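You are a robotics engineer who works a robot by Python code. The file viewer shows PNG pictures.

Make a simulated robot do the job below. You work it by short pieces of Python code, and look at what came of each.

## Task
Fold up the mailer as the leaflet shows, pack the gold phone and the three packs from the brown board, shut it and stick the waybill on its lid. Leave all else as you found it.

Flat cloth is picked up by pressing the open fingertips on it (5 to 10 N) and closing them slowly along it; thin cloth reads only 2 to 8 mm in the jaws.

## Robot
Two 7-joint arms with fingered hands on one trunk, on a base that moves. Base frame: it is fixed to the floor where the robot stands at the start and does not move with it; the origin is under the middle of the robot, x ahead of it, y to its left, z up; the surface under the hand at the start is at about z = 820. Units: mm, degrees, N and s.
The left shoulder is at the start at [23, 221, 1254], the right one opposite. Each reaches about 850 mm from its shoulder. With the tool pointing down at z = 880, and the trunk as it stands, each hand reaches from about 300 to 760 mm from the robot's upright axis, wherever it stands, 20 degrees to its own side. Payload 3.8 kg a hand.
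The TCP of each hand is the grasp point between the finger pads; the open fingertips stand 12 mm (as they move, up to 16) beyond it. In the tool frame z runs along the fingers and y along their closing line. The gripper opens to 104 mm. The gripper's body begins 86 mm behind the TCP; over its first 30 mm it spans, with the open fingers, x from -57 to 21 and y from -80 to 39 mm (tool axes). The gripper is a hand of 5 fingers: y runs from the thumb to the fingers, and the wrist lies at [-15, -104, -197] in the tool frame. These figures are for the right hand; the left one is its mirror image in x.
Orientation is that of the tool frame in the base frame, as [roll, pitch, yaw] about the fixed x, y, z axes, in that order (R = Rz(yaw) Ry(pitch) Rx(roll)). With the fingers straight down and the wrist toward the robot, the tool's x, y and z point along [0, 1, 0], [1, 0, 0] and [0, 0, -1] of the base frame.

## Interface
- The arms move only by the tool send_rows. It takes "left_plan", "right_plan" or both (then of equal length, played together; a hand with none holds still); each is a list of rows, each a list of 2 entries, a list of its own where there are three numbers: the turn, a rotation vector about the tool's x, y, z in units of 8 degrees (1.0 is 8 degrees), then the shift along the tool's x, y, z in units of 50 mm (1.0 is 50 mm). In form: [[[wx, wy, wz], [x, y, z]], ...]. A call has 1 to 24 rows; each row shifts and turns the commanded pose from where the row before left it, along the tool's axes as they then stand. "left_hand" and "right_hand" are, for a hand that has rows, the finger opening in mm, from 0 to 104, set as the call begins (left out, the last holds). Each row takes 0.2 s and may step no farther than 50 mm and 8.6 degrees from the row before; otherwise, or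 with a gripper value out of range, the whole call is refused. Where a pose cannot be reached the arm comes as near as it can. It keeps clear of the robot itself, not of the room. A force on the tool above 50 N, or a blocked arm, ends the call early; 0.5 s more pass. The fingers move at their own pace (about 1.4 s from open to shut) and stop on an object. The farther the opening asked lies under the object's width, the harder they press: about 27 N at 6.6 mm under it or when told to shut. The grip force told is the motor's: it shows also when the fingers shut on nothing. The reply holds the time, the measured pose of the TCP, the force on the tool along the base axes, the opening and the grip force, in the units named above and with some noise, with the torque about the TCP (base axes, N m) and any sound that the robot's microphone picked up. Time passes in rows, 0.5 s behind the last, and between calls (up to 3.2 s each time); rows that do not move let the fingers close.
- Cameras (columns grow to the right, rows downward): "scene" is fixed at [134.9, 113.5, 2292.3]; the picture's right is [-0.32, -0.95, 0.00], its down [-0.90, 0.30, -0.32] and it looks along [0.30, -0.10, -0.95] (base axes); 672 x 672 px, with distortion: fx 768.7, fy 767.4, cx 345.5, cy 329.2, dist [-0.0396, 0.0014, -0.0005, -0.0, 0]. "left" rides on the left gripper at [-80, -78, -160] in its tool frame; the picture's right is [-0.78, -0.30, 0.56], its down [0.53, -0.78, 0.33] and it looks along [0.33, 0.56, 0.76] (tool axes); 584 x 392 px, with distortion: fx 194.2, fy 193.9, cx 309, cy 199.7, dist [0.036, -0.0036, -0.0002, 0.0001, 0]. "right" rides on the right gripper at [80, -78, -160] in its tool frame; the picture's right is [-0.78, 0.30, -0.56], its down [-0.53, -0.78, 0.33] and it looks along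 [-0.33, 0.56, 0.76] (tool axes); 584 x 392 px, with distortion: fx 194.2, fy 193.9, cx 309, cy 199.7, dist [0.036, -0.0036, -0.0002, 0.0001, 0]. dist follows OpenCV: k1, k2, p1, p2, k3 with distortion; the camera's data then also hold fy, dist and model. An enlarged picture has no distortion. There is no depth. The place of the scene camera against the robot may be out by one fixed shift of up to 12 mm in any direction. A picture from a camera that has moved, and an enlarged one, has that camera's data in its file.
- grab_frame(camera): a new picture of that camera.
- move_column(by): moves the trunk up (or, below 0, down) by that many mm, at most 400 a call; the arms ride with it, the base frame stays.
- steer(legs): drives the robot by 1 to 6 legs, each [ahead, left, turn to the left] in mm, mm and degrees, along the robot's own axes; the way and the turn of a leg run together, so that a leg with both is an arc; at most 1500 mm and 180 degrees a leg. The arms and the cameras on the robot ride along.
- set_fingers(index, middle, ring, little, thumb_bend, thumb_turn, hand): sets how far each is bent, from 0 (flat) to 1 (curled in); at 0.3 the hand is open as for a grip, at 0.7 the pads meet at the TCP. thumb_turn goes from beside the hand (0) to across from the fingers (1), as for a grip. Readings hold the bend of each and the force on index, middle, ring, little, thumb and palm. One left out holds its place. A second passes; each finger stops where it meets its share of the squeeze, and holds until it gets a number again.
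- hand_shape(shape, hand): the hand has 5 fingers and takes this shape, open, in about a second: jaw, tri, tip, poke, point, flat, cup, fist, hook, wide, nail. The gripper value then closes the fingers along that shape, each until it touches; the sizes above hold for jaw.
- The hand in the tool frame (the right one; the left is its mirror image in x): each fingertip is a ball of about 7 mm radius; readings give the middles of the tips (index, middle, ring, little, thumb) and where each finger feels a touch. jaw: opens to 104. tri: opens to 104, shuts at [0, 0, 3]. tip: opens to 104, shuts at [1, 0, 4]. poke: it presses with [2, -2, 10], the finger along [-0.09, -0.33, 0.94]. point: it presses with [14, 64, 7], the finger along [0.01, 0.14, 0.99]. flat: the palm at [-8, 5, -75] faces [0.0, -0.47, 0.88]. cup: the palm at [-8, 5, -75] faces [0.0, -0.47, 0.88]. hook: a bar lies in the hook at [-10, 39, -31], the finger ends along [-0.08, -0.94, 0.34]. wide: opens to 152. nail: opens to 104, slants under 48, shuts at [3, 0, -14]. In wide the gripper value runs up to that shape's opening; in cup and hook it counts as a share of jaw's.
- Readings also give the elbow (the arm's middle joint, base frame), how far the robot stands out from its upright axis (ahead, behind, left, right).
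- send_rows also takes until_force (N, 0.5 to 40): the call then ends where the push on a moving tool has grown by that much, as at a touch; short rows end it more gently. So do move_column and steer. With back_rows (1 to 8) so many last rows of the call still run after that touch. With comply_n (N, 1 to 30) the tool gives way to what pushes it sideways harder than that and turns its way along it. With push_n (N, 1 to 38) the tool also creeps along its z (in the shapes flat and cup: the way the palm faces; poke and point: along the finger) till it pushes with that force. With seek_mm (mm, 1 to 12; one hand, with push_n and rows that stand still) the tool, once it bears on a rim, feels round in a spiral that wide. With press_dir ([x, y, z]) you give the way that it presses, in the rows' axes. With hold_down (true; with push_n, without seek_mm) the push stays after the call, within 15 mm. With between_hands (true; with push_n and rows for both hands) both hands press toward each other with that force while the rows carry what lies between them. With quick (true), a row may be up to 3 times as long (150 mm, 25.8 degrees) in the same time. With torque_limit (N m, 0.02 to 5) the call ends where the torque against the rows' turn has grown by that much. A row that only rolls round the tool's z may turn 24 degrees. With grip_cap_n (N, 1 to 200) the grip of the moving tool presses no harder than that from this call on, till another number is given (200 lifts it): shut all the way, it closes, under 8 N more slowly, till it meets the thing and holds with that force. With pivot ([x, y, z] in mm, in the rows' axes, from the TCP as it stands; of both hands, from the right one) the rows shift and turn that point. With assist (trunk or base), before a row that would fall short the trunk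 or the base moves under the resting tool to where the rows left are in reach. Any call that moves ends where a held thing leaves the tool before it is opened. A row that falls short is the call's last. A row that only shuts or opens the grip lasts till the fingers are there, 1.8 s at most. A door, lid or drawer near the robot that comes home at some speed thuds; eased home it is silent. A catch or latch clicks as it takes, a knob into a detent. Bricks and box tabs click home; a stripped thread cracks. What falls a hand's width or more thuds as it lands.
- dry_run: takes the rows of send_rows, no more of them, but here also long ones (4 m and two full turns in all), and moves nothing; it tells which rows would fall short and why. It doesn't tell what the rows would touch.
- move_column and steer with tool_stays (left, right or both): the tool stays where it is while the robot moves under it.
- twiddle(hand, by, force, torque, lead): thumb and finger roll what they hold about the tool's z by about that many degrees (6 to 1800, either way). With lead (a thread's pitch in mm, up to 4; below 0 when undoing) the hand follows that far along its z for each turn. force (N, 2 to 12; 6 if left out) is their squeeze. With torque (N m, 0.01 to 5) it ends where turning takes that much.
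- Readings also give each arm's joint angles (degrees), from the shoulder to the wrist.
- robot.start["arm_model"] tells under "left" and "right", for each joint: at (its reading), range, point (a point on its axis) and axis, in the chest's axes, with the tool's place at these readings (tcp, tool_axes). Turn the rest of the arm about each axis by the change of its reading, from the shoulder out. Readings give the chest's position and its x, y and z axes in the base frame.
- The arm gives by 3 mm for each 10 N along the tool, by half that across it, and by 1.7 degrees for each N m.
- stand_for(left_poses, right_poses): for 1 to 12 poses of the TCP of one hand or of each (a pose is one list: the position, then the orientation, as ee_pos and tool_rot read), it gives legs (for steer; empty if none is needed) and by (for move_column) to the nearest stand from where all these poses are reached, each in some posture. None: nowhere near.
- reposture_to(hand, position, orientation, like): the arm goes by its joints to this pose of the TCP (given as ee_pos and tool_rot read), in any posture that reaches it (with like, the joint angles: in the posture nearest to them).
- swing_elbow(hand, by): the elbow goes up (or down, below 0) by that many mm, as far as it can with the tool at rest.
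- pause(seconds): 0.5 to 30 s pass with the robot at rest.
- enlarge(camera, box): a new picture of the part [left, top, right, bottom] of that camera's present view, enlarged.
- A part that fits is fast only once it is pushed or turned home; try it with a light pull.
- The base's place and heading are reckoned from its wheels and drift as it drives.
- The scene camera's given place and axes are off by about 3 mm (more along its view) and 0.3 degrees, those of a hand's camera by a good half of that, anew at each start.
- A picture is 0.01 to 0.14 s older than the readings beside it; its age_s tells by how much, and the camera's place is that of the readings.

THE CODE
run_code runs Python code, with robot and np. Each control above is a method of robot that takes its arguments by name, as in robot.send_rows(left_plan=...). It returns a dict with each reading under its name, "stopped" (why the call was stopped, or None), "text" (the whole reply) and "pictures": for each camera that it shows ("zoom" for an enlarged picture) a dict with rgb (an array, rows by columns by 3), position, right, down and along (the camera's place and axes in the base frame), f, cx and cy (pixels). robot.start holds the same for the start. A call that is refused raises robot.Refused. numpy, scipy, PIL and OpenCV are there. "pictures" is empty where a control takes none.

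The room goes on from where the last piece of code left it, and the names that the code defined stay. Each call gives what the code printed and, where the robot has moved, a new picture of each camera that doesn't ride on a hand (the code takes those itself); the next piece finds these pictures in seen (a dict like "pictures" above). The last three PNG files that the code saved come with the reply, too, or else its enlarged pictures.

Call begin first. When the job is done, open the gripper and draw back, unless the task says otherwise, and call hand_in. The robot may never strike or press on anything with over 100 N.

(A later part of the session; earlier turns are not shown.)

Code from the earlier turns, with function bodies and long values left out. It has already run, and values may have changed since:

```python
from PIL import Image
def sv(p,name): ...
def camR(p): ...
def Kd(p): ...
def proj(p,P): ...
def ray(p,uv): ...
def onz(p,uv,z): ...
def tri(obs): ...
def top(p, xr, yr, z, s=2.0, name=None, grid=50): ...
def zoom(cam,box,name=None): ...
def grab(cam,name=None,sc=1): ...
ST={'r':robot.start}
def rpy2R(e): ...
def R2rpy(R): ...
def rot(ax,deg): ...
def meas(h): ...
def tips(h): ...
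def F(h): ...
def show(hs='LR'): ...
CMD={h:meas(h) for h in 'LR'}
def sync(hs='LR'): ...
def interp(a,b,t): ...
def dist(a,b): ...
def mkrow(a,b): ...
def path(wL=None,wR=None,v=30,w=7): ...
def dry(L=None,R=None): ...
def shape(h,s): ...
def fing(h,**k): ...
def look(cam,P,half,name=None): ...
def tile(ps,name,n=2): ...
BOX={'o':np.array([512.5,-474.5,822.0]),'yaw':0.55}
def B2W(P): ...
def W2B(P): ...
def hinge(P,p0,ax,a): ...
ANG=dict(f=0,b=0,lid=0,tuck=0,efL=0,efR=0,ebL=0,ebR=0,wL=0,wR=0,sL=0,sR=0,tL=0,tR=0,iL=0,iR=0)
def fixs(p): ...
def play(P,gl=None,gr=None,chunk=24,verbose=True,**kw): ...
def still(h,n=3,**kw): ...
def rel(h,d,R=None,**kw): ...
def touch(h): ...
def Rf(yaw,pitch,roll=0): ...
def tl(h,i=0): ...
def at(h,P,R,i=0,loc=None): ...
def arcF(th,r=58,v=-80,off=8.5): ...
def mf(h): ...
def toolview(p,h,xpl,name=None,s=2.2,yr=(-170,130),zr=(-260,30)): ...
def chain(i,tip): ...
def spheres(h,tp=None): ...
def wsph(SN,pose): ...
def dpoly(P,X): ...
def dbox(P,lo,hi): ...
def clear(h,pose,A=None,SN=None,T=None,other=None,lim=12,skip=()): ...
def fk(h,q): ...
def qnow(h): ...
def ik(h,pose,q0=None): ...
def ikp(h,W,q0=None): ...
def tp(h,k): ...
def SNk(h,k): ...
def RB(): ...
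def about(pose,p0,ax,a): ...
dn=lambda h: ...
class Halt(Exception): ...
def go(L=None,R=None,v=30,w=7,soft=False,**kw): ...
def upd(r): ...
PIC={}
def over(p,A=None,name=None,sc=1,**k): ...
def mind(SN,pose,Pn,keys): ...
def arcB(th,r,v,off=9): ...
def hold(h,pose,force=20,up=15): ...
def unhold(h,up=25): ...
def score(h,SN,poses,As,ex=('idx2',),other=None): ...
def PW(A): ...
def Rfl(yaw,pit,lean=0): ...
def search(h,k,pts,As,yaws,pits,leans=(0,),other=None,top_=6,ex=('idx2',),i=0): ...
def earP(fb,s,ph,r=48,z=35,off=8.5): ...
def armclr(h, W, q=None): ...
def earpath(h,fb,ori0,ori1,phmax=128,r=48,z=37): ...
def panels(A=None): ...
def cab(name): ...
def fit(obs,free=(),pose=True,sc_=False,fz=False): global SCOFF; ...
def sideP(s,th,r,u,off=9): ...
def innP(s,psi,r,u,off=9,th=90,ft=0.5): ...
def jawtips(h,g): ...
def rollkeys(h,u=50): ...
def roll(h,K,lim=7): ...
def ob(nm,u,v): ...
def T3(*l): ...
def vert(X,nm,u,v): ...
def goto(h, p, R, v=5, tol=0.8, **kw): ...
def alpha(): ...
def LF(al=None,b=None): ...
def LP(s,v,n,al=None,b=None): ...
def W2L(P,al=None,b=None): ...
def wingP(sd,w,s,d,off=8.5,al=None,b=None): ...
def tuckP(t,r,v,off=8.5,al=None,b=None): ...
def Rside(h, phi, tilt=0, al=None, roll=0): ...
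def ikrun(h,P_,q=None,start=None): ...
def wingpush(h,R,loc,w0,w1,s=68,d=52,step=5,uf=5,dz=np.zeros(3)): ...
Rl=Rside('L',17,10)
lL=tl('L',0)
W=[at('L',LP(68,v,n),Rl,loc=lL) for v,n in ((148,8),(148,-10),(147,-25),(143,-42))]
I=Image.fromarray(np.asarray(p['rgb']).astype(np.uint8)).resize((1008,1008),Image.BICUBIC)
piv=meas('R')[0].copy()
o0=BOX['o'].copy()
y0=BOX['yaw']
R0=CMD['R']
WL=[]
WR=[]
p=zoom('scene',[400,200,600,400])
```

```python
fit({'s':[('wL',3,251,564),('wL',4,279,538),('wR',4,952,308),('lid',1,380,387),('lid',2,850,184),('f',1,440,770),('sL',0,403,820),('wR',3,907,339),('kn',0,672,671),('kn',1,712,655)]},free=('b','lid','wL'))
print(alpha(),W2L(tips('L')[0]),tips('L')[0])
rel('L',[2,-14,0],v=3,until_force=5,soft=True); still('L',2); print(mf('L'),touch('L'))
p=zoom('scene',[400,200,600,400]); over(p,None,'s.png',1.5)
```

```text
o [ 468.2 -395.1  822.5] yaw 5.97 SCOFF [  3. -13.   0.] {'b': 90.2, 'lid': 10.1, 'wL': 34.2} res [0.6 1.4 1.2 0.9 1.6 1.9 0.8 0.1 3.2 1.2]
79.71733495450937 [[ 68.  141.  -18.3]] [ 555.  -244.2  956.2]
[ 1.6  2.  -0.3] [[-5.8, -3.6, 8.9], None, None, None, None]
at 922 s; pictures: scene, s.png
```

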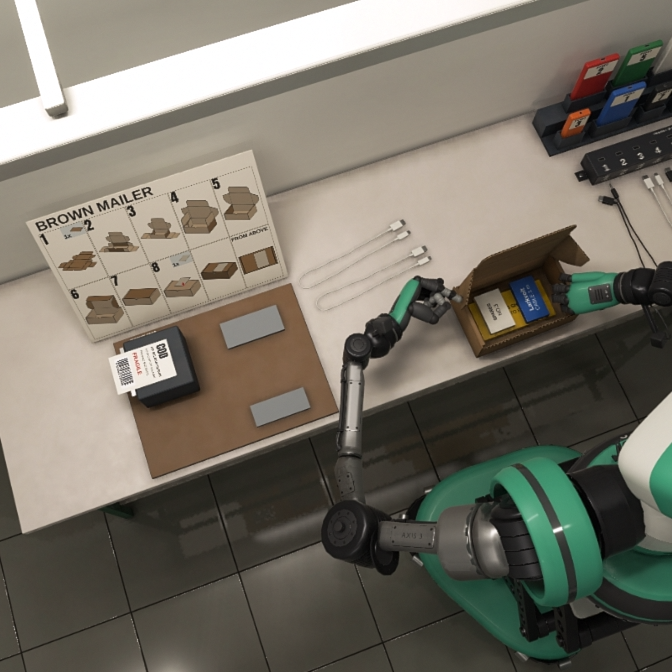

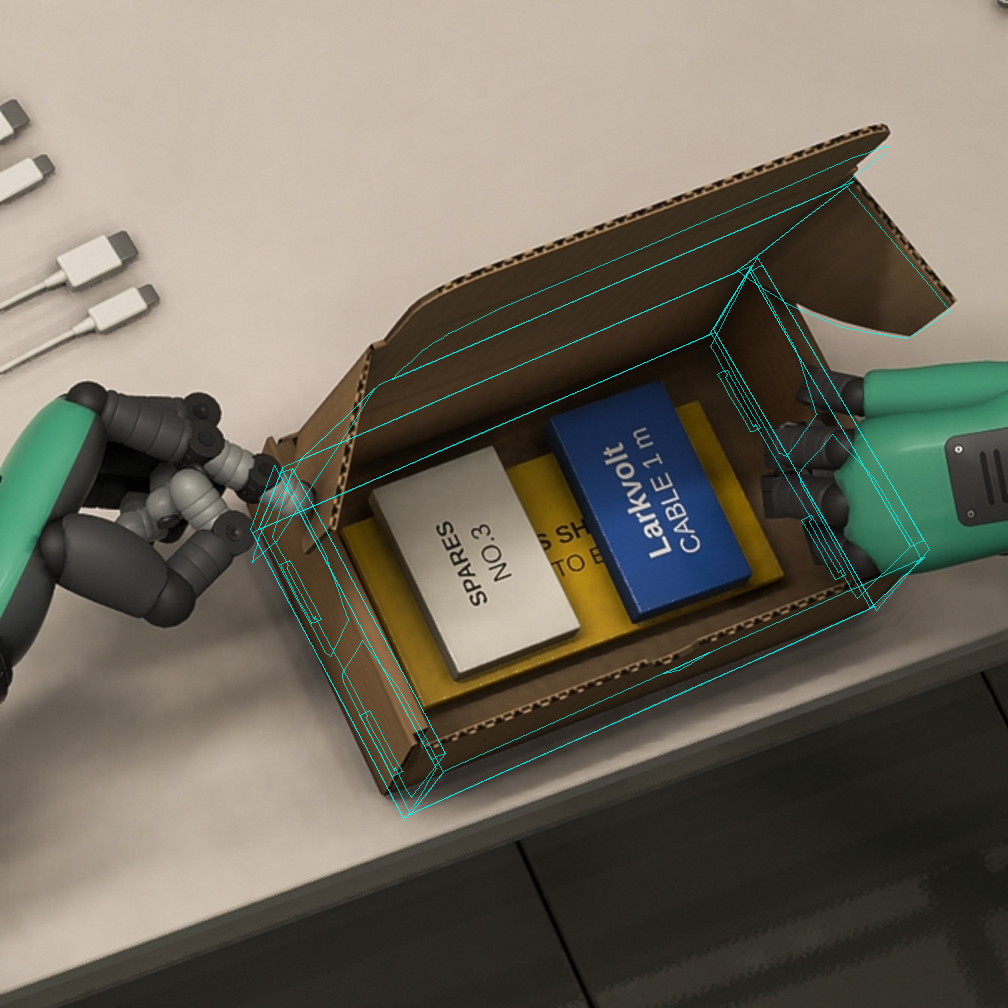

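```python
fit({'s':[('wL',3,305,552),('wL',4,336,526),('wR',4,955,299),('lid',1,372,345),('lid',2,855,175),('f',1,421,747),('sL',0,384,793),('wR',3,910,337),('kn',0,657,661),('kn',1,697,647)]},free=('b','lid','wL'))
print(alpha(),W2L(tips('L')[0]),tips('L')[0])
rel('L',[17,-6,0],v=3,until_force=5,soft=True); still('L',2); print(mf('L'),touch('L'))
p=zoom('scene',[400,200,600,400]); over(p,None,'s.png',1.5)
```

```text
o [ 473.5 -391.9  822.5] yaw 2.61 SCOFF [  3. -13.   0.] {'b': 89.6, 'lid': 9.5, 'wL': 60.4} res [1.5 1.1 2.9 0.3 2.3 1.3 1.7 0.4 2.8 1. ]
80.92923550299894 [[ 67.8 129.1 -33. ]] [ 557.2 -258.8  954.3]
[0.6 2.  0.8] [[-6.2, -2.0, 9.8], None, None, None, None]
at 925 s; pictures: scene, s.png
```

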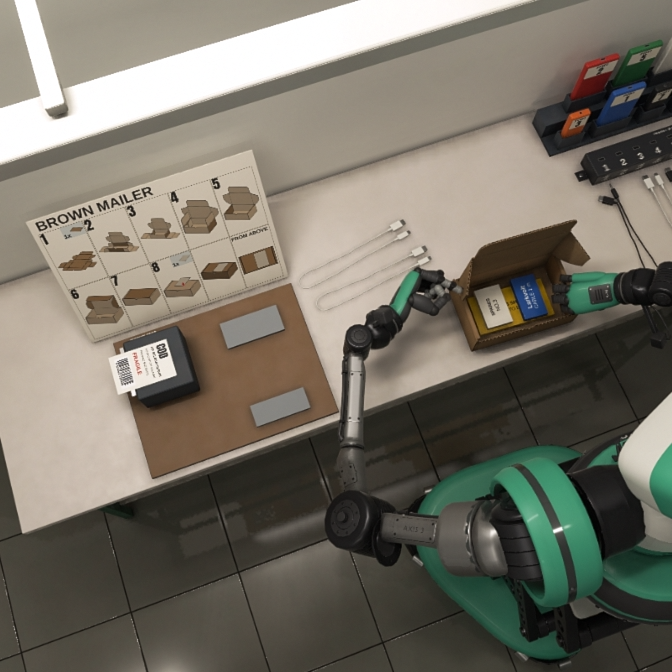

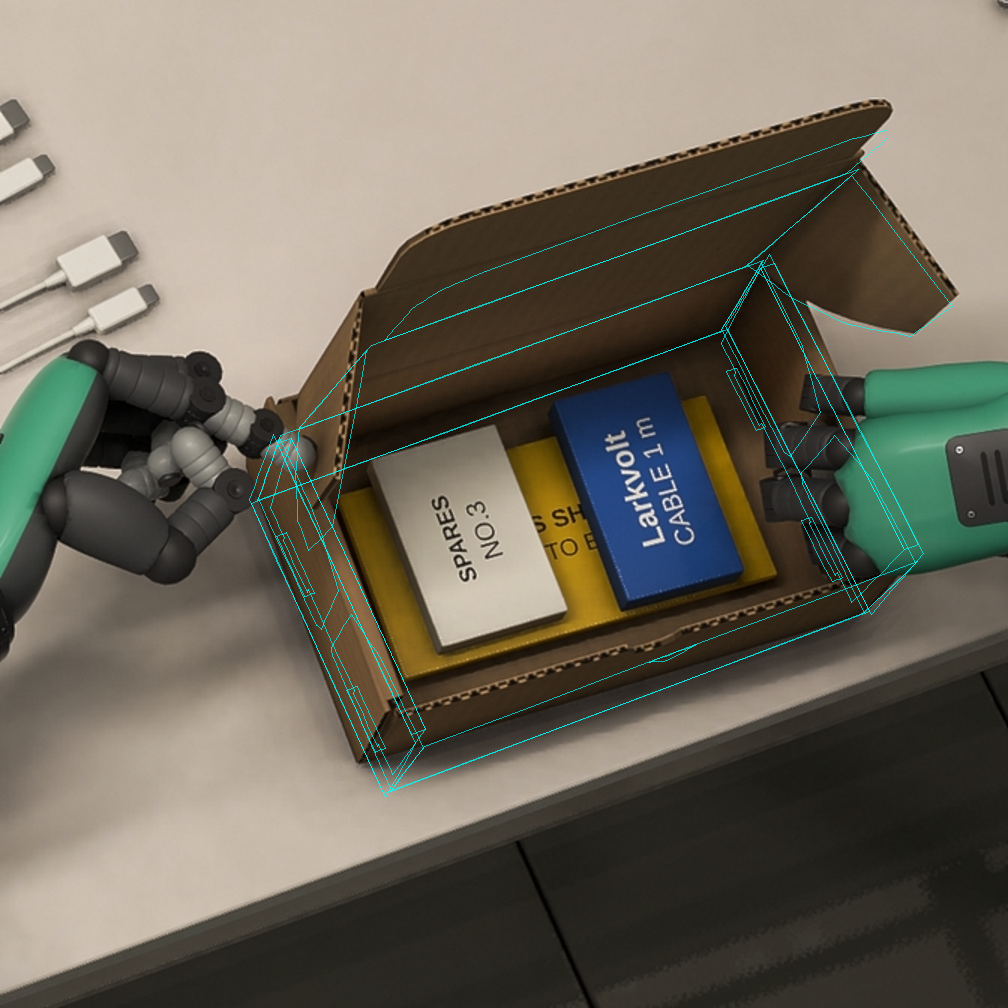

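```python
fit({'s':[('wL',3,313,507),('wL',4,337,477),('wR',4,958,293),('lid',1,362,293),('lid',2,862,155),('f',1,399,711),('sL',0,359,762),('wR',3,915,333),('kn',0,630,649),('kn',1,674,637)]},free=('b','lid','wL'))
print(alpha(),W2L(tips('L')[0]),tips('L')[0])
rel('L',[8,-16,0],v=3,until_force=5,soft=True); still('L',2); print(mf('L'),touch('L'))
p=zoom('scene',[400,200,600,400]); over(p,None,'s.png',1.5)
```

```text
o [ 481.  -387.2  822.5] yaw -1.74 SCOFF [  3. -13.   0.] {'b': 90.5, 'lid': 5.8, 'wL': 67.8} res [0.6 0.5 2.5 0.3 1.  1.2 1.3 0.2 1.  2.3]
83.74226648939242 [[ 65.4 124.5 -35.6]] [ 574.1 -265.5  953.7]
[0.2 2.  0.1] [[-7.1, -6.1, 8.8], None, None, None, None]
at 927 s; pictures: scene, s.png
```

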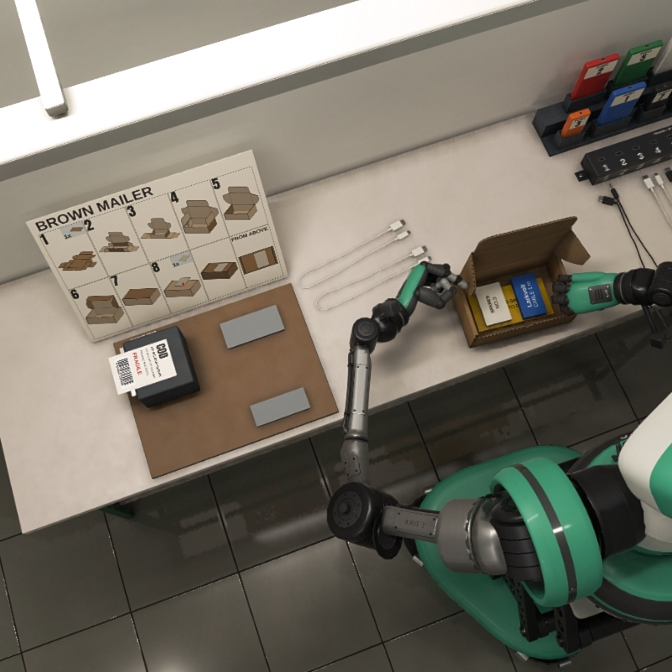

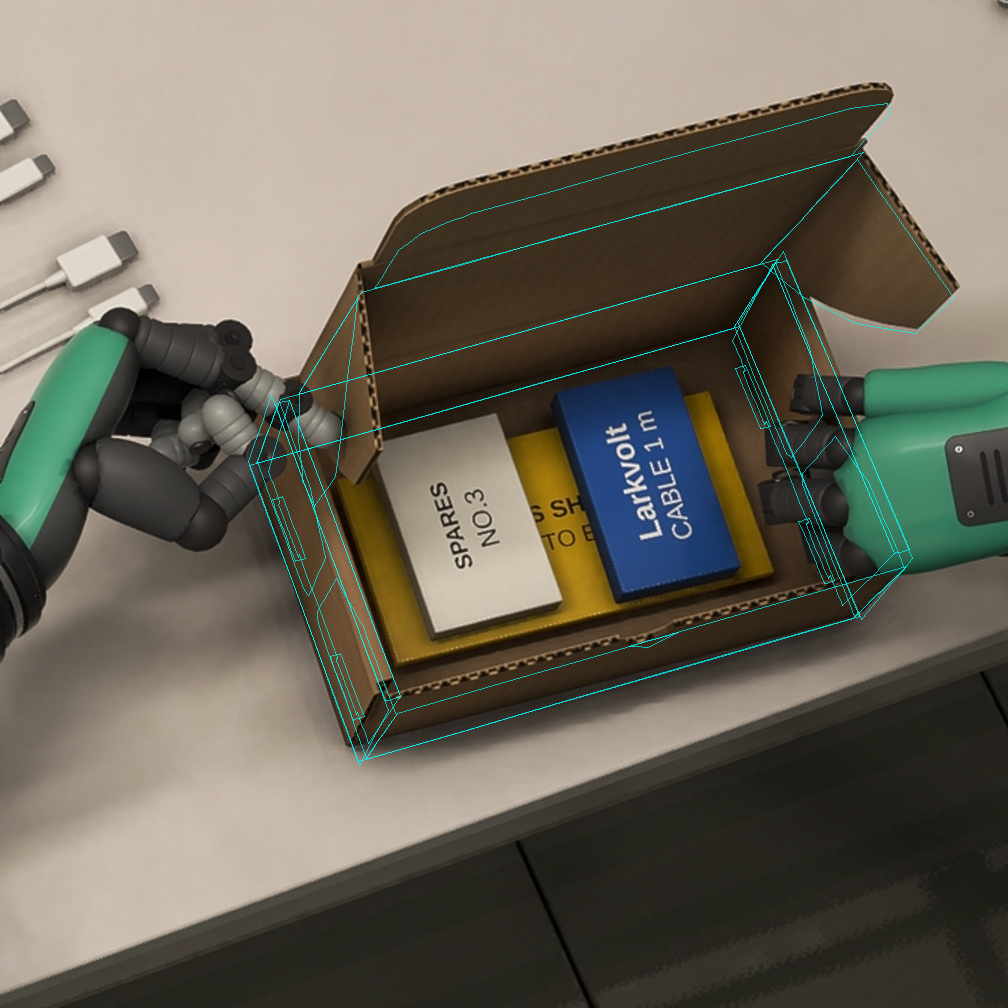

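```python
fit({'s':[('wL',3,360,484),('wL',4,379,449),('wR',4,959,288),('lid',1,361,265),('lid',2,866,141),('f',1,389,694),('sL',0,347,745),('wR',3,918,330),('kn',0,619,642),('kn',1,664,631)]},free=('b','lid','wL'))
print(alpha(),W2L(tips('L')[0]),tips('L')[0])
dv=(95-ANG['wL'])*np.pi/180*43
rel('L',[2,-dv,0],v=3,until_force=5,soft=True); still('L',2); print(mf('L'),touch('L'),W2L(tips('L')[0]))
p=zoom('scene',[400,200,600,400]); over(p,{'wL':95},'s0.png',1.2)
rel('L',[3,45,0],v=6,until_force=5,soft=True); rel('L',[-10,50,0],v=15)
rel('R',[0,0,0],R=rot('z',3.5),w=1); still('R',2)
p=zoom('scene',[400,200,600,400]); over(p,None,'s.png',1.5)
p=grab('left','l.png',2); PIC['l']=(p,2)
```

```text
o [ 484.8 -385.5  822.5] yaw -3.79 SCOFF [  3. -13.   0.] {'b': 92.2, 'lid': 1.6, 'wL': 85.2} res [0.5 0.6 1.7 1.  0.1 1.7 1.7 0.7 1.6 3. ]
86.23547121649788 [[ 65.8 113.1 -36.5]] [ 581.2 -278.5  955.7]
[0.5 1.5 0.3] [[-5.9, -3.8, 9.4], None, None, None, None] [[ 65.2 104.1 -31.9]]
at 934 s; pictures: scene, s0.png, s.png, l.png
```

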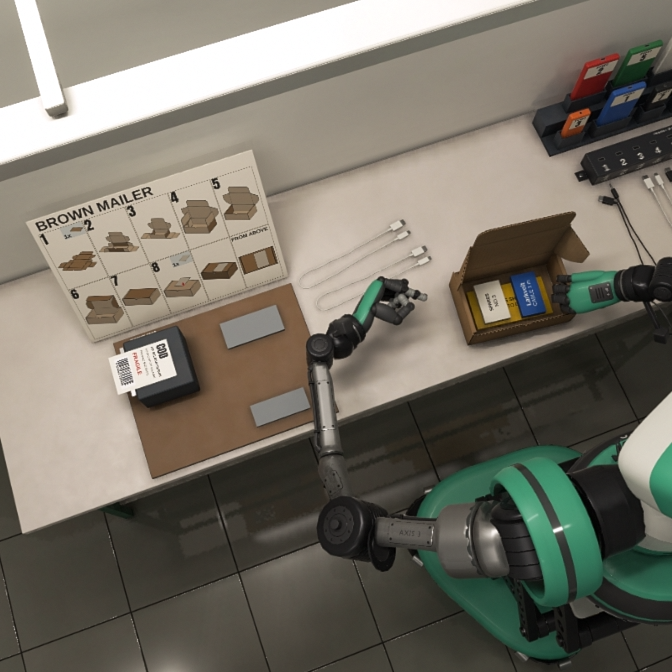

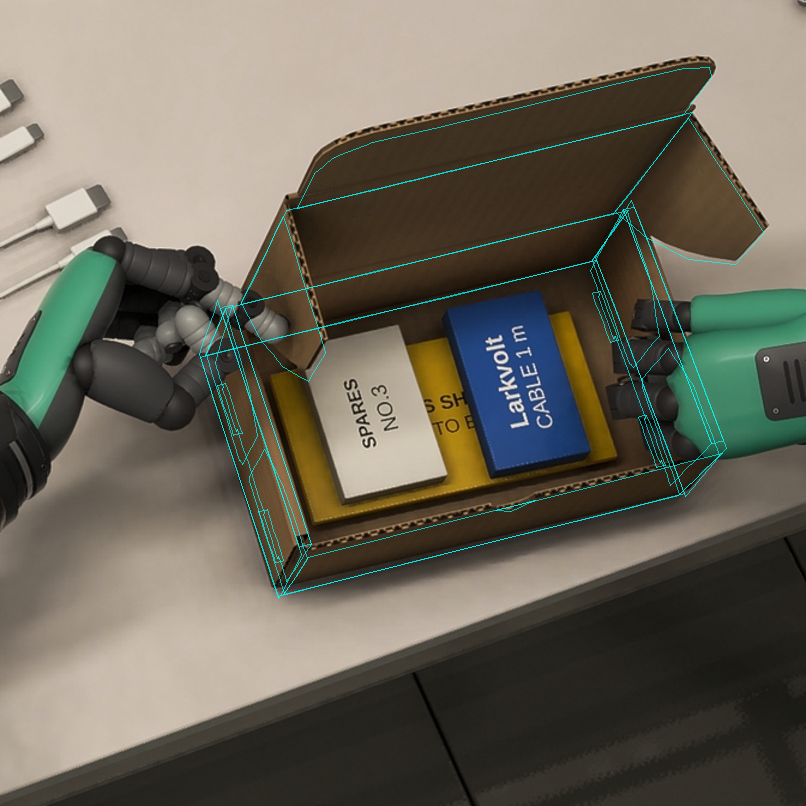

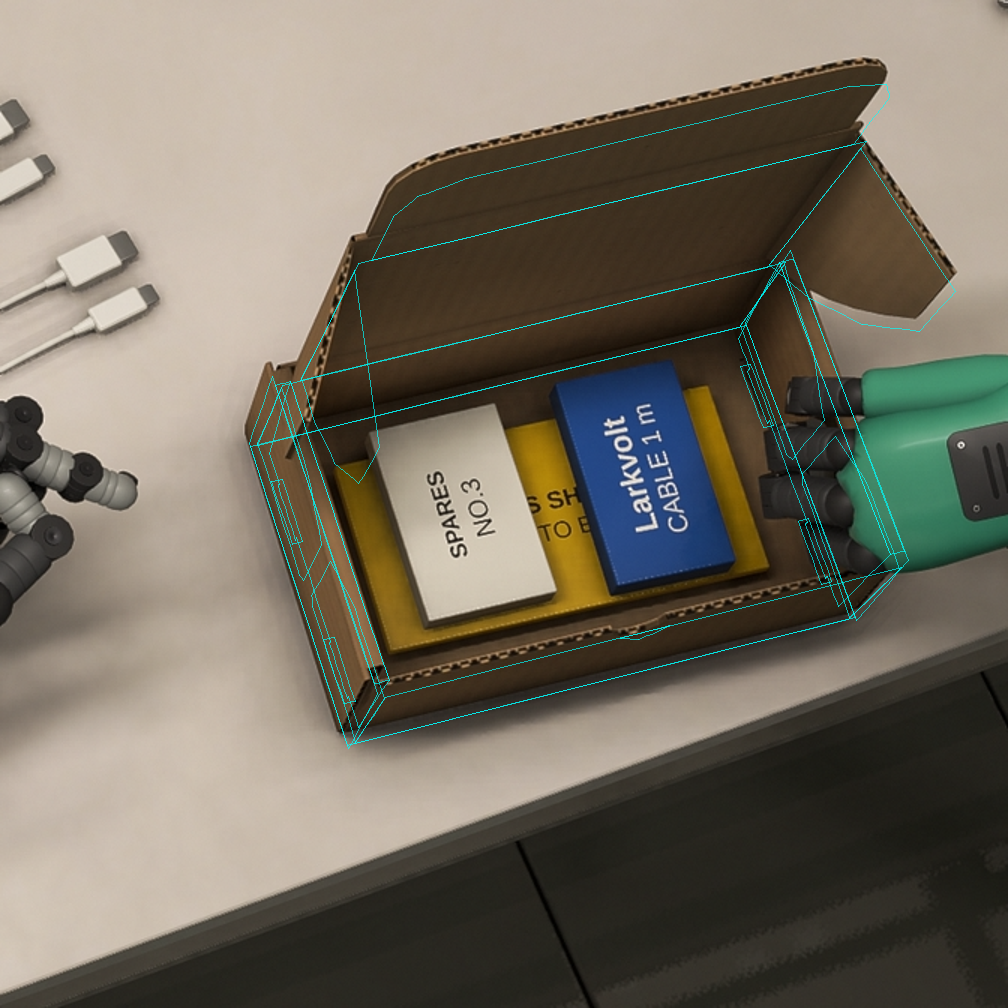

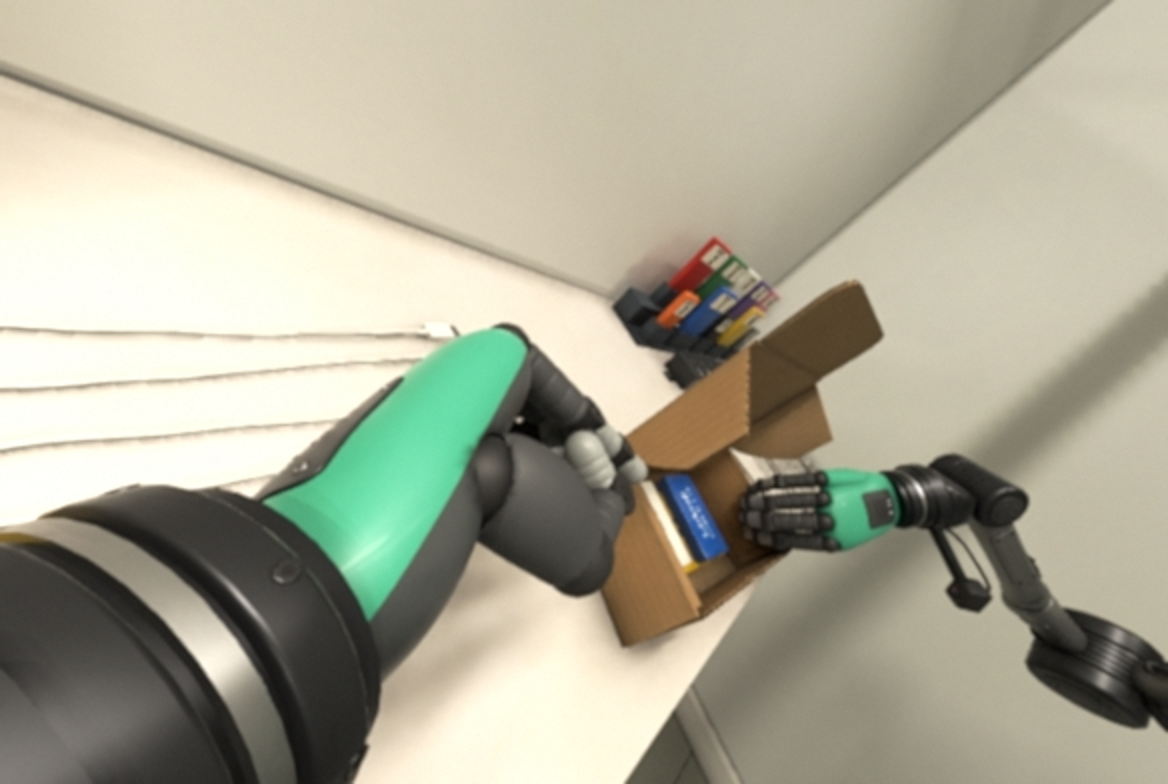

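```python
rel('R',[0,0,0],R=rot('z',5),w=1); still('R',2)
still('R',4,gr=40); sync('R'); up_=-CMD['R'][1][:,2]
go(R=(CMD['R'][0]+up_*58,CMD['R'][1]),v=8,until_force=3,soft=True); rel('R',[-10,-90,20],v=25)
p=zoom('scene',[400,200,600,400]); I=Image.fromarray(np.asarray(p['rgb']).astype(np.uint8)).resize((1008,1008),Image.BICUBIC); I.save('s.png'); PIC['s']=(p,1.5)
p=look('left',B2W([90,0,120]),170); I=Image.fromarray(np.asarray(p['rgb']).astype(np.uint8)); I=I.resize((I.width*2,I.height*2),Image.BICUBIC); I.save('l.png'); PIC['l']=(p,2)
```

```text
at 942 s; pictures: scene, s.png, l.png
```

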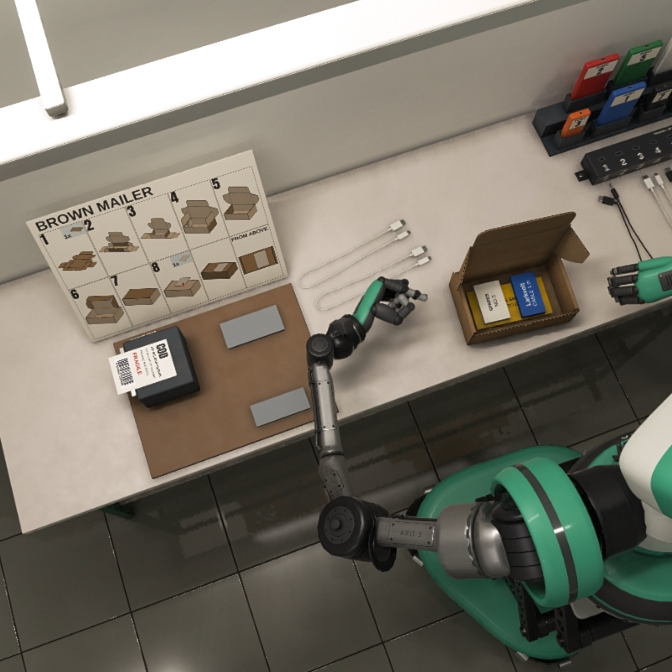

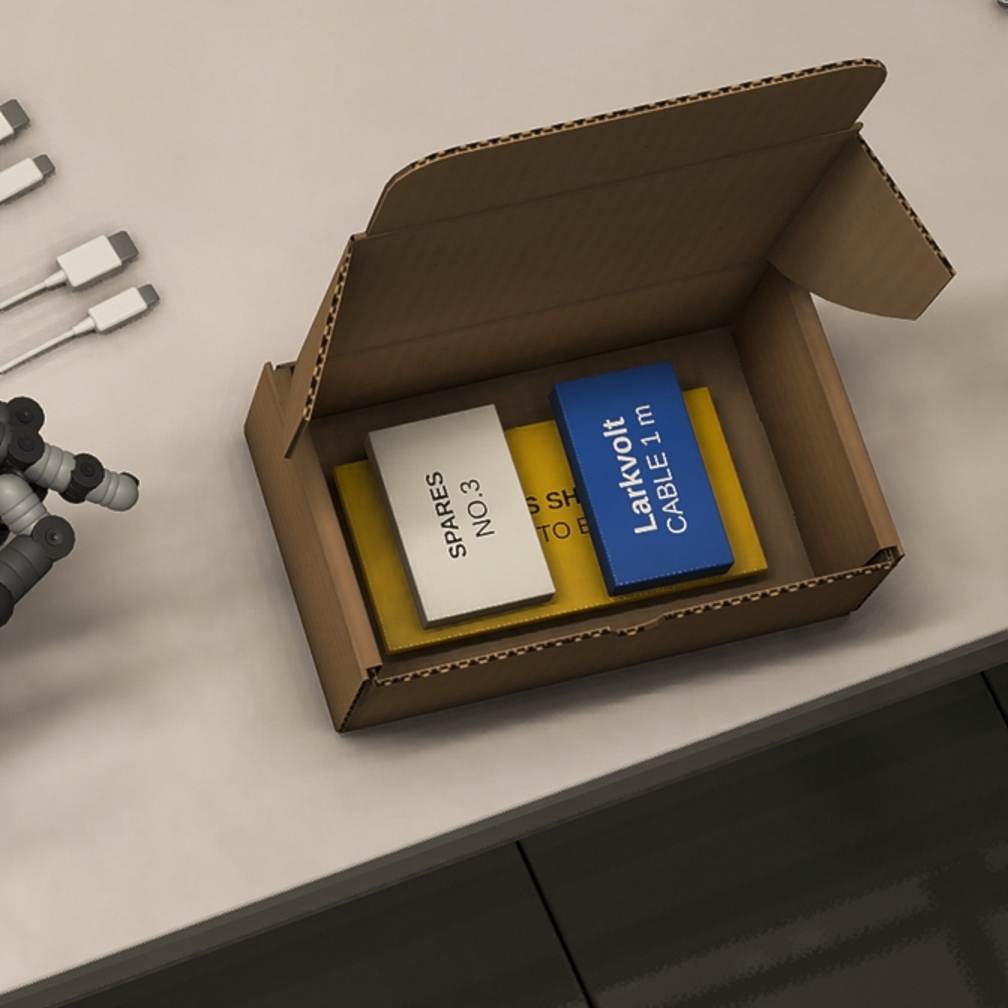

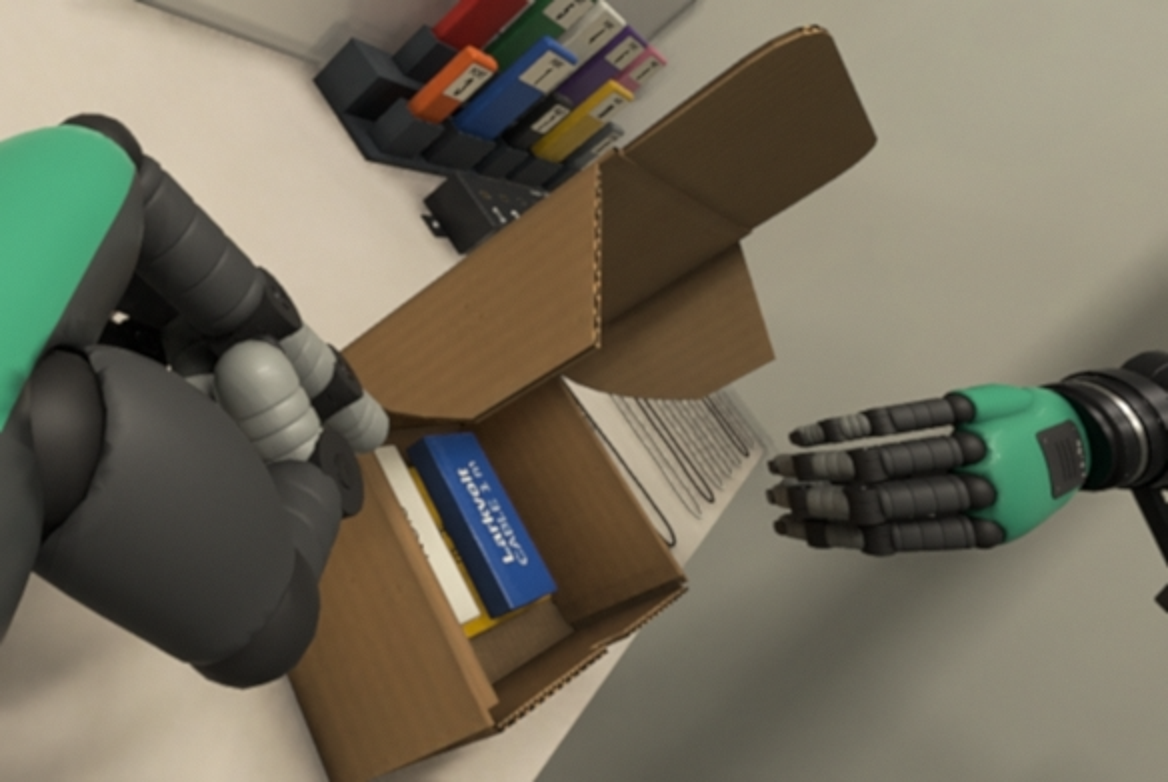

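```python
fit({'s':[('wL',3,289,458),('wL',4,308,420),('wR',4,955,273),('lid',1,354,237),('lid',2,860,125),('f',1,377,682),('f',2,895,565),('sL',0,339,732),('wR',3,918,318),('kn',0,610,631),('kn',1,661,621),('sR',1,903,552),('base',3,853,613),('sL',3,245,428),('sL',2,268,363)],
     'l':[('wL',4,597,347),('wL',3,476,420),('wR',4,774,357),('lid',1,612,151),('lid',2,750,231),('f',1,499,729),('f',2,687,589)]},free=('b','lid','wL','wR','f'))
print(alpha())
over(PIC['l'][0],None,'l.png',2)
# support finger
import itertools
res=[]
A1=[PW({}),PW({'tuck':50}),PW({'tuck':96})]
for k in ('point','poke'):
  SN=SNk('L',k); l=tp('L',k)[0]
  for yaw,pit,roll in itertools.product((0,-15,-30),(75,90,105),(-120,-90,-60,-30,0,30)):
    R=RB()@Rf(yaw,pit,roll); ps=at('L',LP(110,0,-8.5),R,loc=l)
    res.append((score('L',SN,[ps]*3,A1),k,yaw,pit,roll,ps))
res.sort(key=lambda x:-x[0])
for s,k,yaw,pit,roll,ps in res[:22]:
    em,qs=ikrun('L',[ps]); print('%.1f'%s,k,yaw,pit,roll,'err %.1f'%em,qs[0],'wrist',(ps[0]+ps[1]@[15,-104,-197]).round(0))
print(ST['r']['chest_pos'] if 'chest_pos' in ST['r'] else [k for k in ST['r']])
```

```text
o [ 489.8 -383.8  822.5] yaw -4.92 SCOFF [  3. -13.   0.] {'b': 89.9, 'lid': 2.9, 'wL': 63.3, 'wR': 63.6, 'f': 87.0} res [1.6 1.8 1.1 1.8 1.3 0.6 0.8 0.7 2.  1.3 1.7 1.5 1.7 0.4 1.3 1.6 1.7 2.7
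 2.8 3.4 2.4 3.2]
87.24017857345467
8.6 poke 0 105 -90 err 0.0 [17, -10, -50, 76, 81, 83, 9] wrist [ 411. -480.  934.]
8.3 point 0 105 -90 err 0.0 [31, -17, -65, 57, 97, 97, 14] wrist [ 412. -545.  924.]
7.9 poke -15 105 -90 err 0.0 [4, -8, -40, 89, 73, 58, 12] wrist [ 396. -426.  934.]
7.6 poke -30 105 -90 err 0.0 [3, 2, -39, 97, 79, 42, 14] wrist [ 395. -370.  934.]
7.2 point -15 105 -90 err 0.0 [13, -10, -53, 78, 80, 72, 12] wrist [ 380. -489.  924.]
5.9 point -30 105 -90 err 0.0 [2, -4, -45, 92, 73, 48, 15] wrist [ 363. -426.  924.]
3.5 point -30 90 -60 err 0.0 [5, 4, -47, 91, 68, 48, -6] wrist [ 372. -389.  894.]
2.1 point -30 75 -30 err 0.0 [7, 20, -47, 99, 71, 36, -29] wrist [ 385. -310.  900.]
1.9 point -15 75 0 err 0.0 [10, 23, -48, 97, 63, 39, -47] wrist [ 399. -288.  892.]
1.6 point 0 75 0 err 0.0 [17, 20, -61, 95, 82, 59, -68] wrist [ 378. -346.  892.]
1.5 point -15 75 -30 err 0.0 [10, 12, -53, 95, 79, 54, -44] wrist [ 371. -371.  900.]
1.4 point 0 75 -30 err 0.0 [17, 5, -61, 85, 85, 75, -52] wrist [ 373. -433.  900.]
0.3 point -15 90 -60 err 0.0 [6, -8, -45, 80, 65, 62, -12] wrist [ 379. -450.  894.]
0.2 point 0 90 -90 err 0.0 [30, -14, -65, 70, 107, 97, -4] wrist [ 398. -544.  974.]
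-0.3 point -15 90 -90 err 0.0 [11, -9, -53, 89, 94, 71, -11] wrist [ 367. -484.  974.]
-1.6 point -30 90 -90 err 0.0 [3, 1, -49, 103, 100, 52, -16] wrist [ 351. -418.  974.]
-2.4 point 0 75 30 err 0.0 [23, 37, -63, 106, 89, 43, -88] wrist [ 395. -267.  927.]
-2.5 point -15 75 -60 err 0.0 [14, 3, -59, 94, 98, 71, -38] wrist [ 359. -443.  949.]
-2.6 point -30 75 -60 err 0.0 [9, 14, -54, 105, 102, 52, -38] wrist [ 355. -376.  949.]
-2.6 point 0 75 -60 err 0.0 [21, -8, -61, 79, 96, 88, -37] wrist [ 380. -505.  949.]
-4.1 poke -15 90 -90 err 0.0 [6, -4, -45, 99, 96, 63, -15] wrist [ 385. -423.  985.]
-4.7 poke -15 105 -60 err 52.0 [-6, -23, -8, 88, 164, -42, -125] wrist [ 415. -410.  886.]
['stopped', 'text', 'time_s', 'left_ee_pos', 'left_tool_rot', 'left_ft_force', 'left_moment', 'left_finger_gap', 'left_gripper_force', 'left_shape', 'left_bend', 'left_finger forces', 'left_fingertips', 'left_joint angles', 'left_elbow', 'right_ee_pos', 'right_tool_rot', 'right_ft_force', 'right_moment', 'right_finger_gap', 'right_gripper_force', 'right_shape', 'right_bend', 'right_finger forces', 'right_fingertips', 'right_joint angles', 'right_elbow', 'trunk travel left (down, up)', 'robot x, y, heading', 'stands out', 'chest position', 'chest axes', 'pictures', 'arm_model', 'stops so far', 'stopped in leg 1', "right joints allow a turn about the tool's z of", "left joints allow a turn about the tool's z of", 'left_mean force', 'right_mean force', 'right hand out of reach, approached as far as the arm can', 'stopped in row 10 (left hand)', 'left_still pressing with', 'stopped in row 17 (right hand)', 'stopped in row 7 (right hand)', 'right_still pressing with', 'left hand out of reach, approached as far as the arm can', 'stopped in row 4 (right hand)', 'stopped in row 6 (right hand)', 'stopped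 in row 6 (left hand)', 'stopped in row 2 (right hand)', 'heard', 'stopped in row 1 (left hand)', 'stopped in row 2 (left hand)', 'stopped in row 9 (left hand)', 'stopped in row 8 (left hand)', 'stopped in row 7 (left hand)']
at 942 s; pictures: l.png
```

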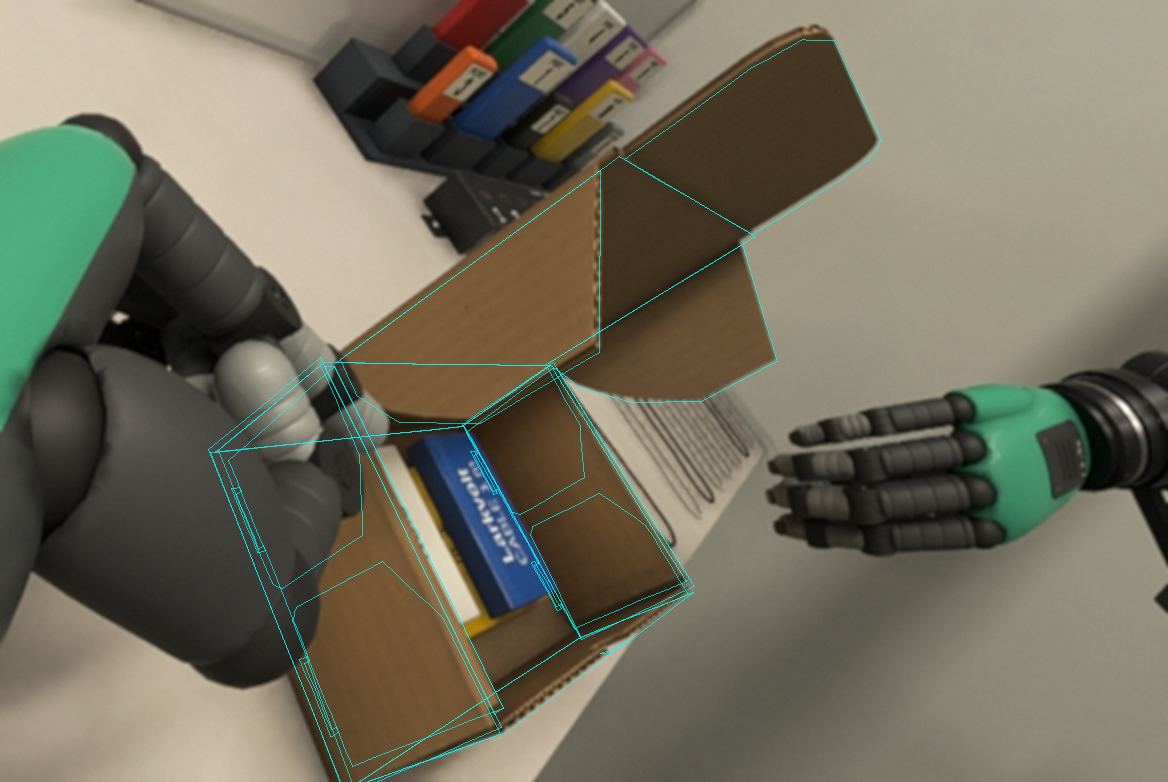

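```python
def Rz_dir(z,roll,ref=(1,0,0)):
    z=np.array(z,float); z/=np.linalg.norm(z); y=np.array(ref,float)-z*np.dot(ref,z); y/=np.linalg.norm(y)
    return np.c_[np.cross(y,z),y,z]@rot('z',roll)
ts=[0,25,50,75,96]; As=[PW({'tuck':t}) for t in ts]
Rs=RB()@Rf(-25,105,-90); lL=tp('L','poke')[0]; SL=SNk('L','poke')
for vv in (-25,-45):
  sup=at('L',LP(110,vv,-8.5),Rs,loc=lL); oth=wsph(SL,sup)
  print('v',vv,'support clr',score('L',SL,[sup]*5,As),ikrun('L',[sup]))
  res=[]
  for k in ('poke','point'):
    SN=SNk('R',k); l=tp('R',k)[0]
    for th,mid,roll in itertools.product((20,35,50),(45,65,85),(-30,0,30,60)):
        nm=np.array([np.cos(np.radians(mid)),0,np.sin(np.radians(mid))])
        R=RB()@Rz_dir(np.array([0,1,0])*np.cos(np.radians(th))-nm*np.sin(np.radians(th)),roll)
        P_=[at('R',tuckP(t,48,vv),R,loc=l) for t in ts]
        res.append((score('R',SN,P_,As,other=oth),k,th,mid,roll,P_))
  res.sort(key=lambda x:-x[0])
  for s,k,th,mid,roll,P_ in res[:10]:
    em,qs=ikrun('R',P_); print('  %.1f'%s,k,th,mid,roll,'err %.1f'%em,qs[0],qs[-1])
```

```text
v -25 support clr 7.698720363145483 (np.float64(0.002157865547325874), [[3, -6, -40, 92, 73, 48, 14]])
  7.9 point 50 45 60 err 0.0 [89, 28, -67, 77, 100, -101, 102] [82, 36, -68, 95, 99, -95, 109]
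  7.4 point 50 45 30 err 0.0 [60, 30, -33, 95, 81, -101, 79] [48, 36, -33, 110, 80, -95, 83]
  5.3 point 35 45 60 err 0.0 [64, 30, -37, 92, 85, -100, 107] [53, 36, -37, 107, 84, -95, 112]
  4.8 point 35 45 30 err 0.0 [45, 36, -25, 107, 81, -85, 80] [31, 41, -23, 119, 78, -79, 82]
  4.1 point 50 65 60 err 0.0 [86, 29, -64, 89, 86, -101, 119] [81, 35, -67, 105, 86, -96, 127]
  3.9 poke 50 85 0 err 0.0 [40, 25, -23, 111, 46, -80, 57] [27, 29, -23, 123, 42, -76, 60]
  3.6 point 50 65 0 err 0.0 [41, 36, -24, 114, 70, -82, 57] [27, 41, -22, 126, 66, -76, 59]
  3.6 point 50 65 30 err 0.0 [57, 30, -35, 108, 65, -101, 91] [48, 36, -37, 122, 64, -96, 97]
  2.6 point 35 65 60 err 0.0 [64, 29, -39, 100, 75, -101, 119] [55, 36, -41, 115, 74, -96, 124]
  2.3 point 20 45 60 err 0.0 [49, 31, -25, 104, 80, -91, 112] [35, 36, -23, 117, 77, -86, 114]
v -45 support clr 7.69872036314548 (np.float64(0.0022720099248120813), [[6, -6, -44, 89, 75, 52, 13]])
  7.9 point 50 45 60 err 0.0 [89, 32, -67, 78, 101, -101, 101] [83, 40, -69, 96, 101, -95, 108]
  7.4 point 50 45 30 err 0.0 [60, 33, -33, 96, 83, -101, 77] [47, 40, -31, 110, 82, -95, 81]
  5.3 point 35 45 60 err 0.0 [64, 33, -37, 93, 87, -100, 106] [53, 40, -36, 108, 86, -95, 110]
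  4.9 point 50 45 0 err 0.0 [46, 40, -26, 99, 92, -83, 44] [32, 46, -23, 112, 91, -76, 44]
  4.8 point 35 45 30 err 0.0 [44, 39, -24, 107, 84, -84, 79] [30, 45, -21, 120, 82, -78, 80]
  4.4 poke 50 85 0 err 0.0 [39, 29, -22, 112, 49, -79, 56] [25, 33, -21, 124, 45, -74, 59]
  4.1 point 50 65 60 err 0.0 [86, 32, -64, 91, 87, -101, 118] [81, 39, -67, 107, 87, -96, 125]
  3.6 point 50 65 0 err 0.0 [40, 40, -23, 114, 73, -81, 55] [25, 46, -20, 126, 70, -74, 57]
  3.6 point 50 65 30 err 0.0 [56, 33, -33, 109, 67, -101, 89] [46, 39, -34, 123, 66, -96, 95]
  3.1 point 35 45 0 err 0.0 [31, 46, -21, 107, 97, -62, 39] [15, 51, -17, 117, 97, -55, 37]
at 942 s; pictures: none, as the robot has not moved
```

```python
vv=-20
sup=at('L',LP(110,vv,-8.5),Rs,loc=lL); oth=wsph(SL,sup)
def Rtk(th,mid,roll):
    nm=np.array([np.cos(np.radians(mid)),0,np.sin(np.radians(mid))]); ref=np.array([np.sin(np.radians(mid)),0,-np.cos(np.radians(mid))])
    return RB()@Rz_dir(np.array([0,1,0])*np.cos(np.radians(th))-nm*np.sin(np.radians(th)),roll)
res=[]
for k in ('poke','point'):
    SN=SNk('R',k); l=tp('R',k)[0]
    for th,m0,m1,roll in itertools.product((35,50,65),(35,50,65),(75,95,110),(0,20,40)):
        P_=[at('R',tuckP(t,48,vv),Rtk(th,m0+(m1-m0)*t/96,roll),loc=l) for t in ts]
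        res.append((score('R',SN,P_,As,other=oth),k,th,m0,m1,roll,P_))
res.sort(key=lambda x:-x[0])
for s,k,th,m0,m1,roll,P_ in res[:16]:
    em,qs=ikrun('R',P_); print('  %.1f'%s,k,th,m0,m1,roll,'err %.1f'%em,qs[0],qs[-1])
```

```text
10.7 poke 65 35 95 20 err 0.0 [78, 19, -52, 57, 88, -101, 51] [64, 40, -64, 123, 37, -90, 104]
  10.7 poke 65 50 95 20 err 0.0 [74, 22, -48, 74, 74, -101, 63] [58, 37, -58, 123, 34, -93, 100]
  10.7 poke 65 65 95 20 err 0.0 [68, 23, -44, 88, 60, -101, 72] [55, 35, -54, 123, 32, -95, 98]
  10.7 poke 65 35 75 20 err 0.0 [78, 19, -52, 57, 88, -101, 51] [67, 37, -59, 111, 59, -90, 90]
  10.7 poke 65 35 95 40 err 0.0 [91, 17, -75, 49, 101, -102, 65] [89, 38, -86, 117, 56, -91, 131]
  10.7 poke 65 35 110 40 err 0.0 [91, 17, -75, 49, 101, -102, 65] [87, 37, -90, 124, 40, -95, 145]
  10.7 poke 65 50 75 20 err 0.0 [74, 22, -48, 74, 74, -101, 63] [62, 35, -53, 111, 55, -94, 88]
  10.7 poke 65 50 95 40 err 0.0 [88, 21, -69, 66, 87, -102, 80] [81, 37, -78, 117, 51, -96, 128]
  10.7 poke 65 50 110 40 err 0.0 [88, 21, -69, 66, 87, -102, 80] [80, 37, -83, 124, 36, -99, 140]
  10.7 poke 65 65 75 20 err 0.0 [68, 23, -44, 88, 60, -101, 72] [59, 33, -50, 111, 52, -96, 86]
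  10.7 point 65 35 95 20 err 0.0 [80, 30, -56, 75, 99, -101, 61] [71, 41, -74, 133, 38, -94, 117]
  10.7 point 65 35 95 40 err 0.0 [97, 24, -80, 65, 111, -102, 75] [99, 32, -94, 123, 62, -92, 145]
  10.7 point 65 35 110 20 err 0.0 [80, 30, -56, 75, 99, -101, 61] [69, 38, -83, 136, 17, -99, 127]
  10.7 point 65 35 110 40 err 0.0 [97, 24, -80, 65, 111, -102, 75] [94, 28, -97, 127, 45, -100, 157]
  10.7 poke 65 35 75 0 err 0.0 [69, 17, -36, 60, 83, -100, 34] [49, 34, -41, 113, 53, -86, 64]
  10.7 poke 65 35 95 0 err 0.0 [69, 17, -36, 60, 83, -100, 34] [44, 37, -45, 126, 30, -81, 75]
at 942 s; pictures: none, as the robot has not moved
```

```python
def chk(h,W,SN=None,n=4,A=None,other=None,skip=()):
    SN=SN or spheres(h); cur=CMD[h]; out=[]
    for w_ in W:
        for t in np.linspace(0,1,n+1)[1:]:
            c=clear(h,interp(cur,w_,t),A=A,SN=SN,other=other,lim=10,skip=skip)
            if c: out.append(c)
        cur=w_
    return out
lL=tl('L',0)
sup=lambda n,dz=0: at('L',LP(110,vv,n)+[0,0,dz],Rs,loc=lL)
wL_=[(np.array([490,-190,1010.]),CMD['L'][1]),(np.array([470,-290,1030.]),Rs),sup(-125,15),sup(-60,3),sup(-20)]
print(chk('L',wL_)); print(dry(L=wL_)); print(ikrun('L',wL_),armclr('L',wL_))
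rel('R',[0,-20,40],v=25); shape('R','poke'); lR=tp('R','poke')[0]
Rt=lambda t: Rtk(60,45+35*t/96,10)
st=at('R',tuckP(0,48,vv,22),Rt(0),loc=lR)
wR_=[(np.array([560,-600,1080.]),CMD['R'][1]),(st[0]+[10,-130,50],Rt(0)),(st[0]+[15,-20,30],Rt(0)),st]
print(chk('R',wR_)); print(dry(R=wR_)); print(ikrun('R',wR_),armclr('R',wR_))
```

```text
[]
left hand would fall short: row 2, 3, 4, 5 (row 2: the arm would meet the robot's body; short by 18.0 mm and 14.0 degrees; another posture of the arm reaches the last pose; with assist the robot looks for a place from which the rows are in reach)
left fingertips at the last pose, as now bent (base frame): [[595.0, -412.0, 1001.0], [555.0, -392.0, 977.0], [550.0, -393.0, 959.0], [547.0, -393.0, 945.0], [557.0, -393.0, 993.0]]
(np.float64(45.00459292350866), [[-6, 66, -8, 107, 149, -47, -12], [-46, -23, -18, 129, 164, -20, -94], [-38, -23, -24, 116, 164, -23, -101], [-23, -23, -18, 107, 164, -18, -97], [-14, -23, -15, 101, 164, -16, -95]]) [165, 189, 155, 98, 74]
[]
every row is in reach
right fingertips at the last pose, as now bent (base frame): [[637.0, -414.0, 1067.0], [656.0, -451.0, 1097.0], [653.0, -469.0, 1094.0], [651.0, -482.0, 1089.0], [661.0, -430.0, 1102.0]]
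(np.float64(0.005965785815549085), [[40, 58, -17, 112, 95, -82, -66], [77, 34, -43, 61, 90, -101, 37], [76, 24, -47, 63, 86, -94, 46], [72, 25, -47, 70, 85, -91, 49]]) [287, 234, 229, 244]
at 945 s; pictures: scene
```

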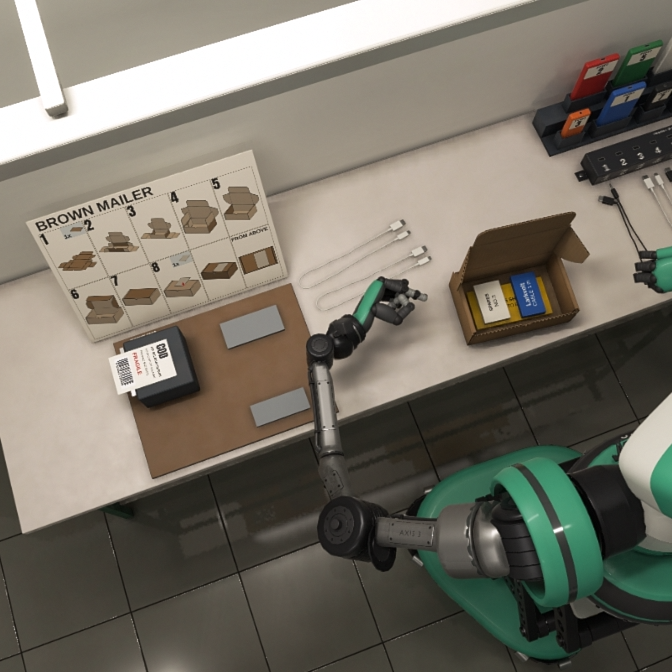

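```python
vv=-10
sup=lambda n,dz=0,dv=0: at('L',LP(110,vv+dv,n)+[0,0,dz],Rs,loc=lL)
for nm,wL_ in {'side':[(np.array([580,-150,1010.]),CMD['L'][1]),sup(-30,10,230),sup(-80,10,200),sup(-80,10,60),sup(-50,3),sup(-20)],
          'top':[(np.array([580,-150,1050.]),CMD['L'][1]),sup(-30,100,230),sup(-30,100,20),sup(-30,3),sup(-20)]}.items():
    print(nm,chk('L',wL_)); print(dry(L=wL_)); print(ikrun('L',wL_),armclr('L',wL_))
```

```text
side []
left hand would fall short: row 2, 3, 4, 5, 6 (row 2: the arm would meet the robot's body; short by 2.0 mm and 5.0 degrees; another posture of the arm reaches the last pose; with assist the robot looks for a place from which the rows are in reach)
left fingertips at the last pose, as now bent (base frame): [[596.0, -403.0, 1001.0], [556.0, -382.0, 977.0], [551.0, -383.0, 959.0], [548.0, -383.0, 945.0], [558.0, -383.0, 993.0]]
(np.float64(42.254331227178675), [[25, 58, -28, 83, 146, -58, -10], [-13, -14, 6, 113, 148, -8, -61], [-25, -19, 2, 120, 151, -12, -68], [-28, -23, -14, 115, 164, -17, -94], [-21, -23, -17, 106, 164, -17, -96], [-14, -23, -14, 101, 164, -16, -95]]) [165, 87, 113, 118, 92, 74]
top []
every row is in reach
left fingertips at the last pose, as now bent (base frame): [[596.0, -402.0, 1001.0], [556.0, -382.0, 977.0], [551.0, -383.0, 959.0], [548.0, -383.0, 945.0], [558.0, -383.0, 993.0]]
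(np.float64(0.004828333598998889), [[27, 62, -27, 87, 147, -57, -5], [-9, 13, -8, 127, 121, 24, -17], [-2, -5, -38, 114, 89, 42, -11], [1, 0, -43, 98, 78, 51, 12], [3, 0, -43, 95, 78, 50, 12]]) [205, 173, 178, 90, 83]
at 945 s; pictures: scene
```

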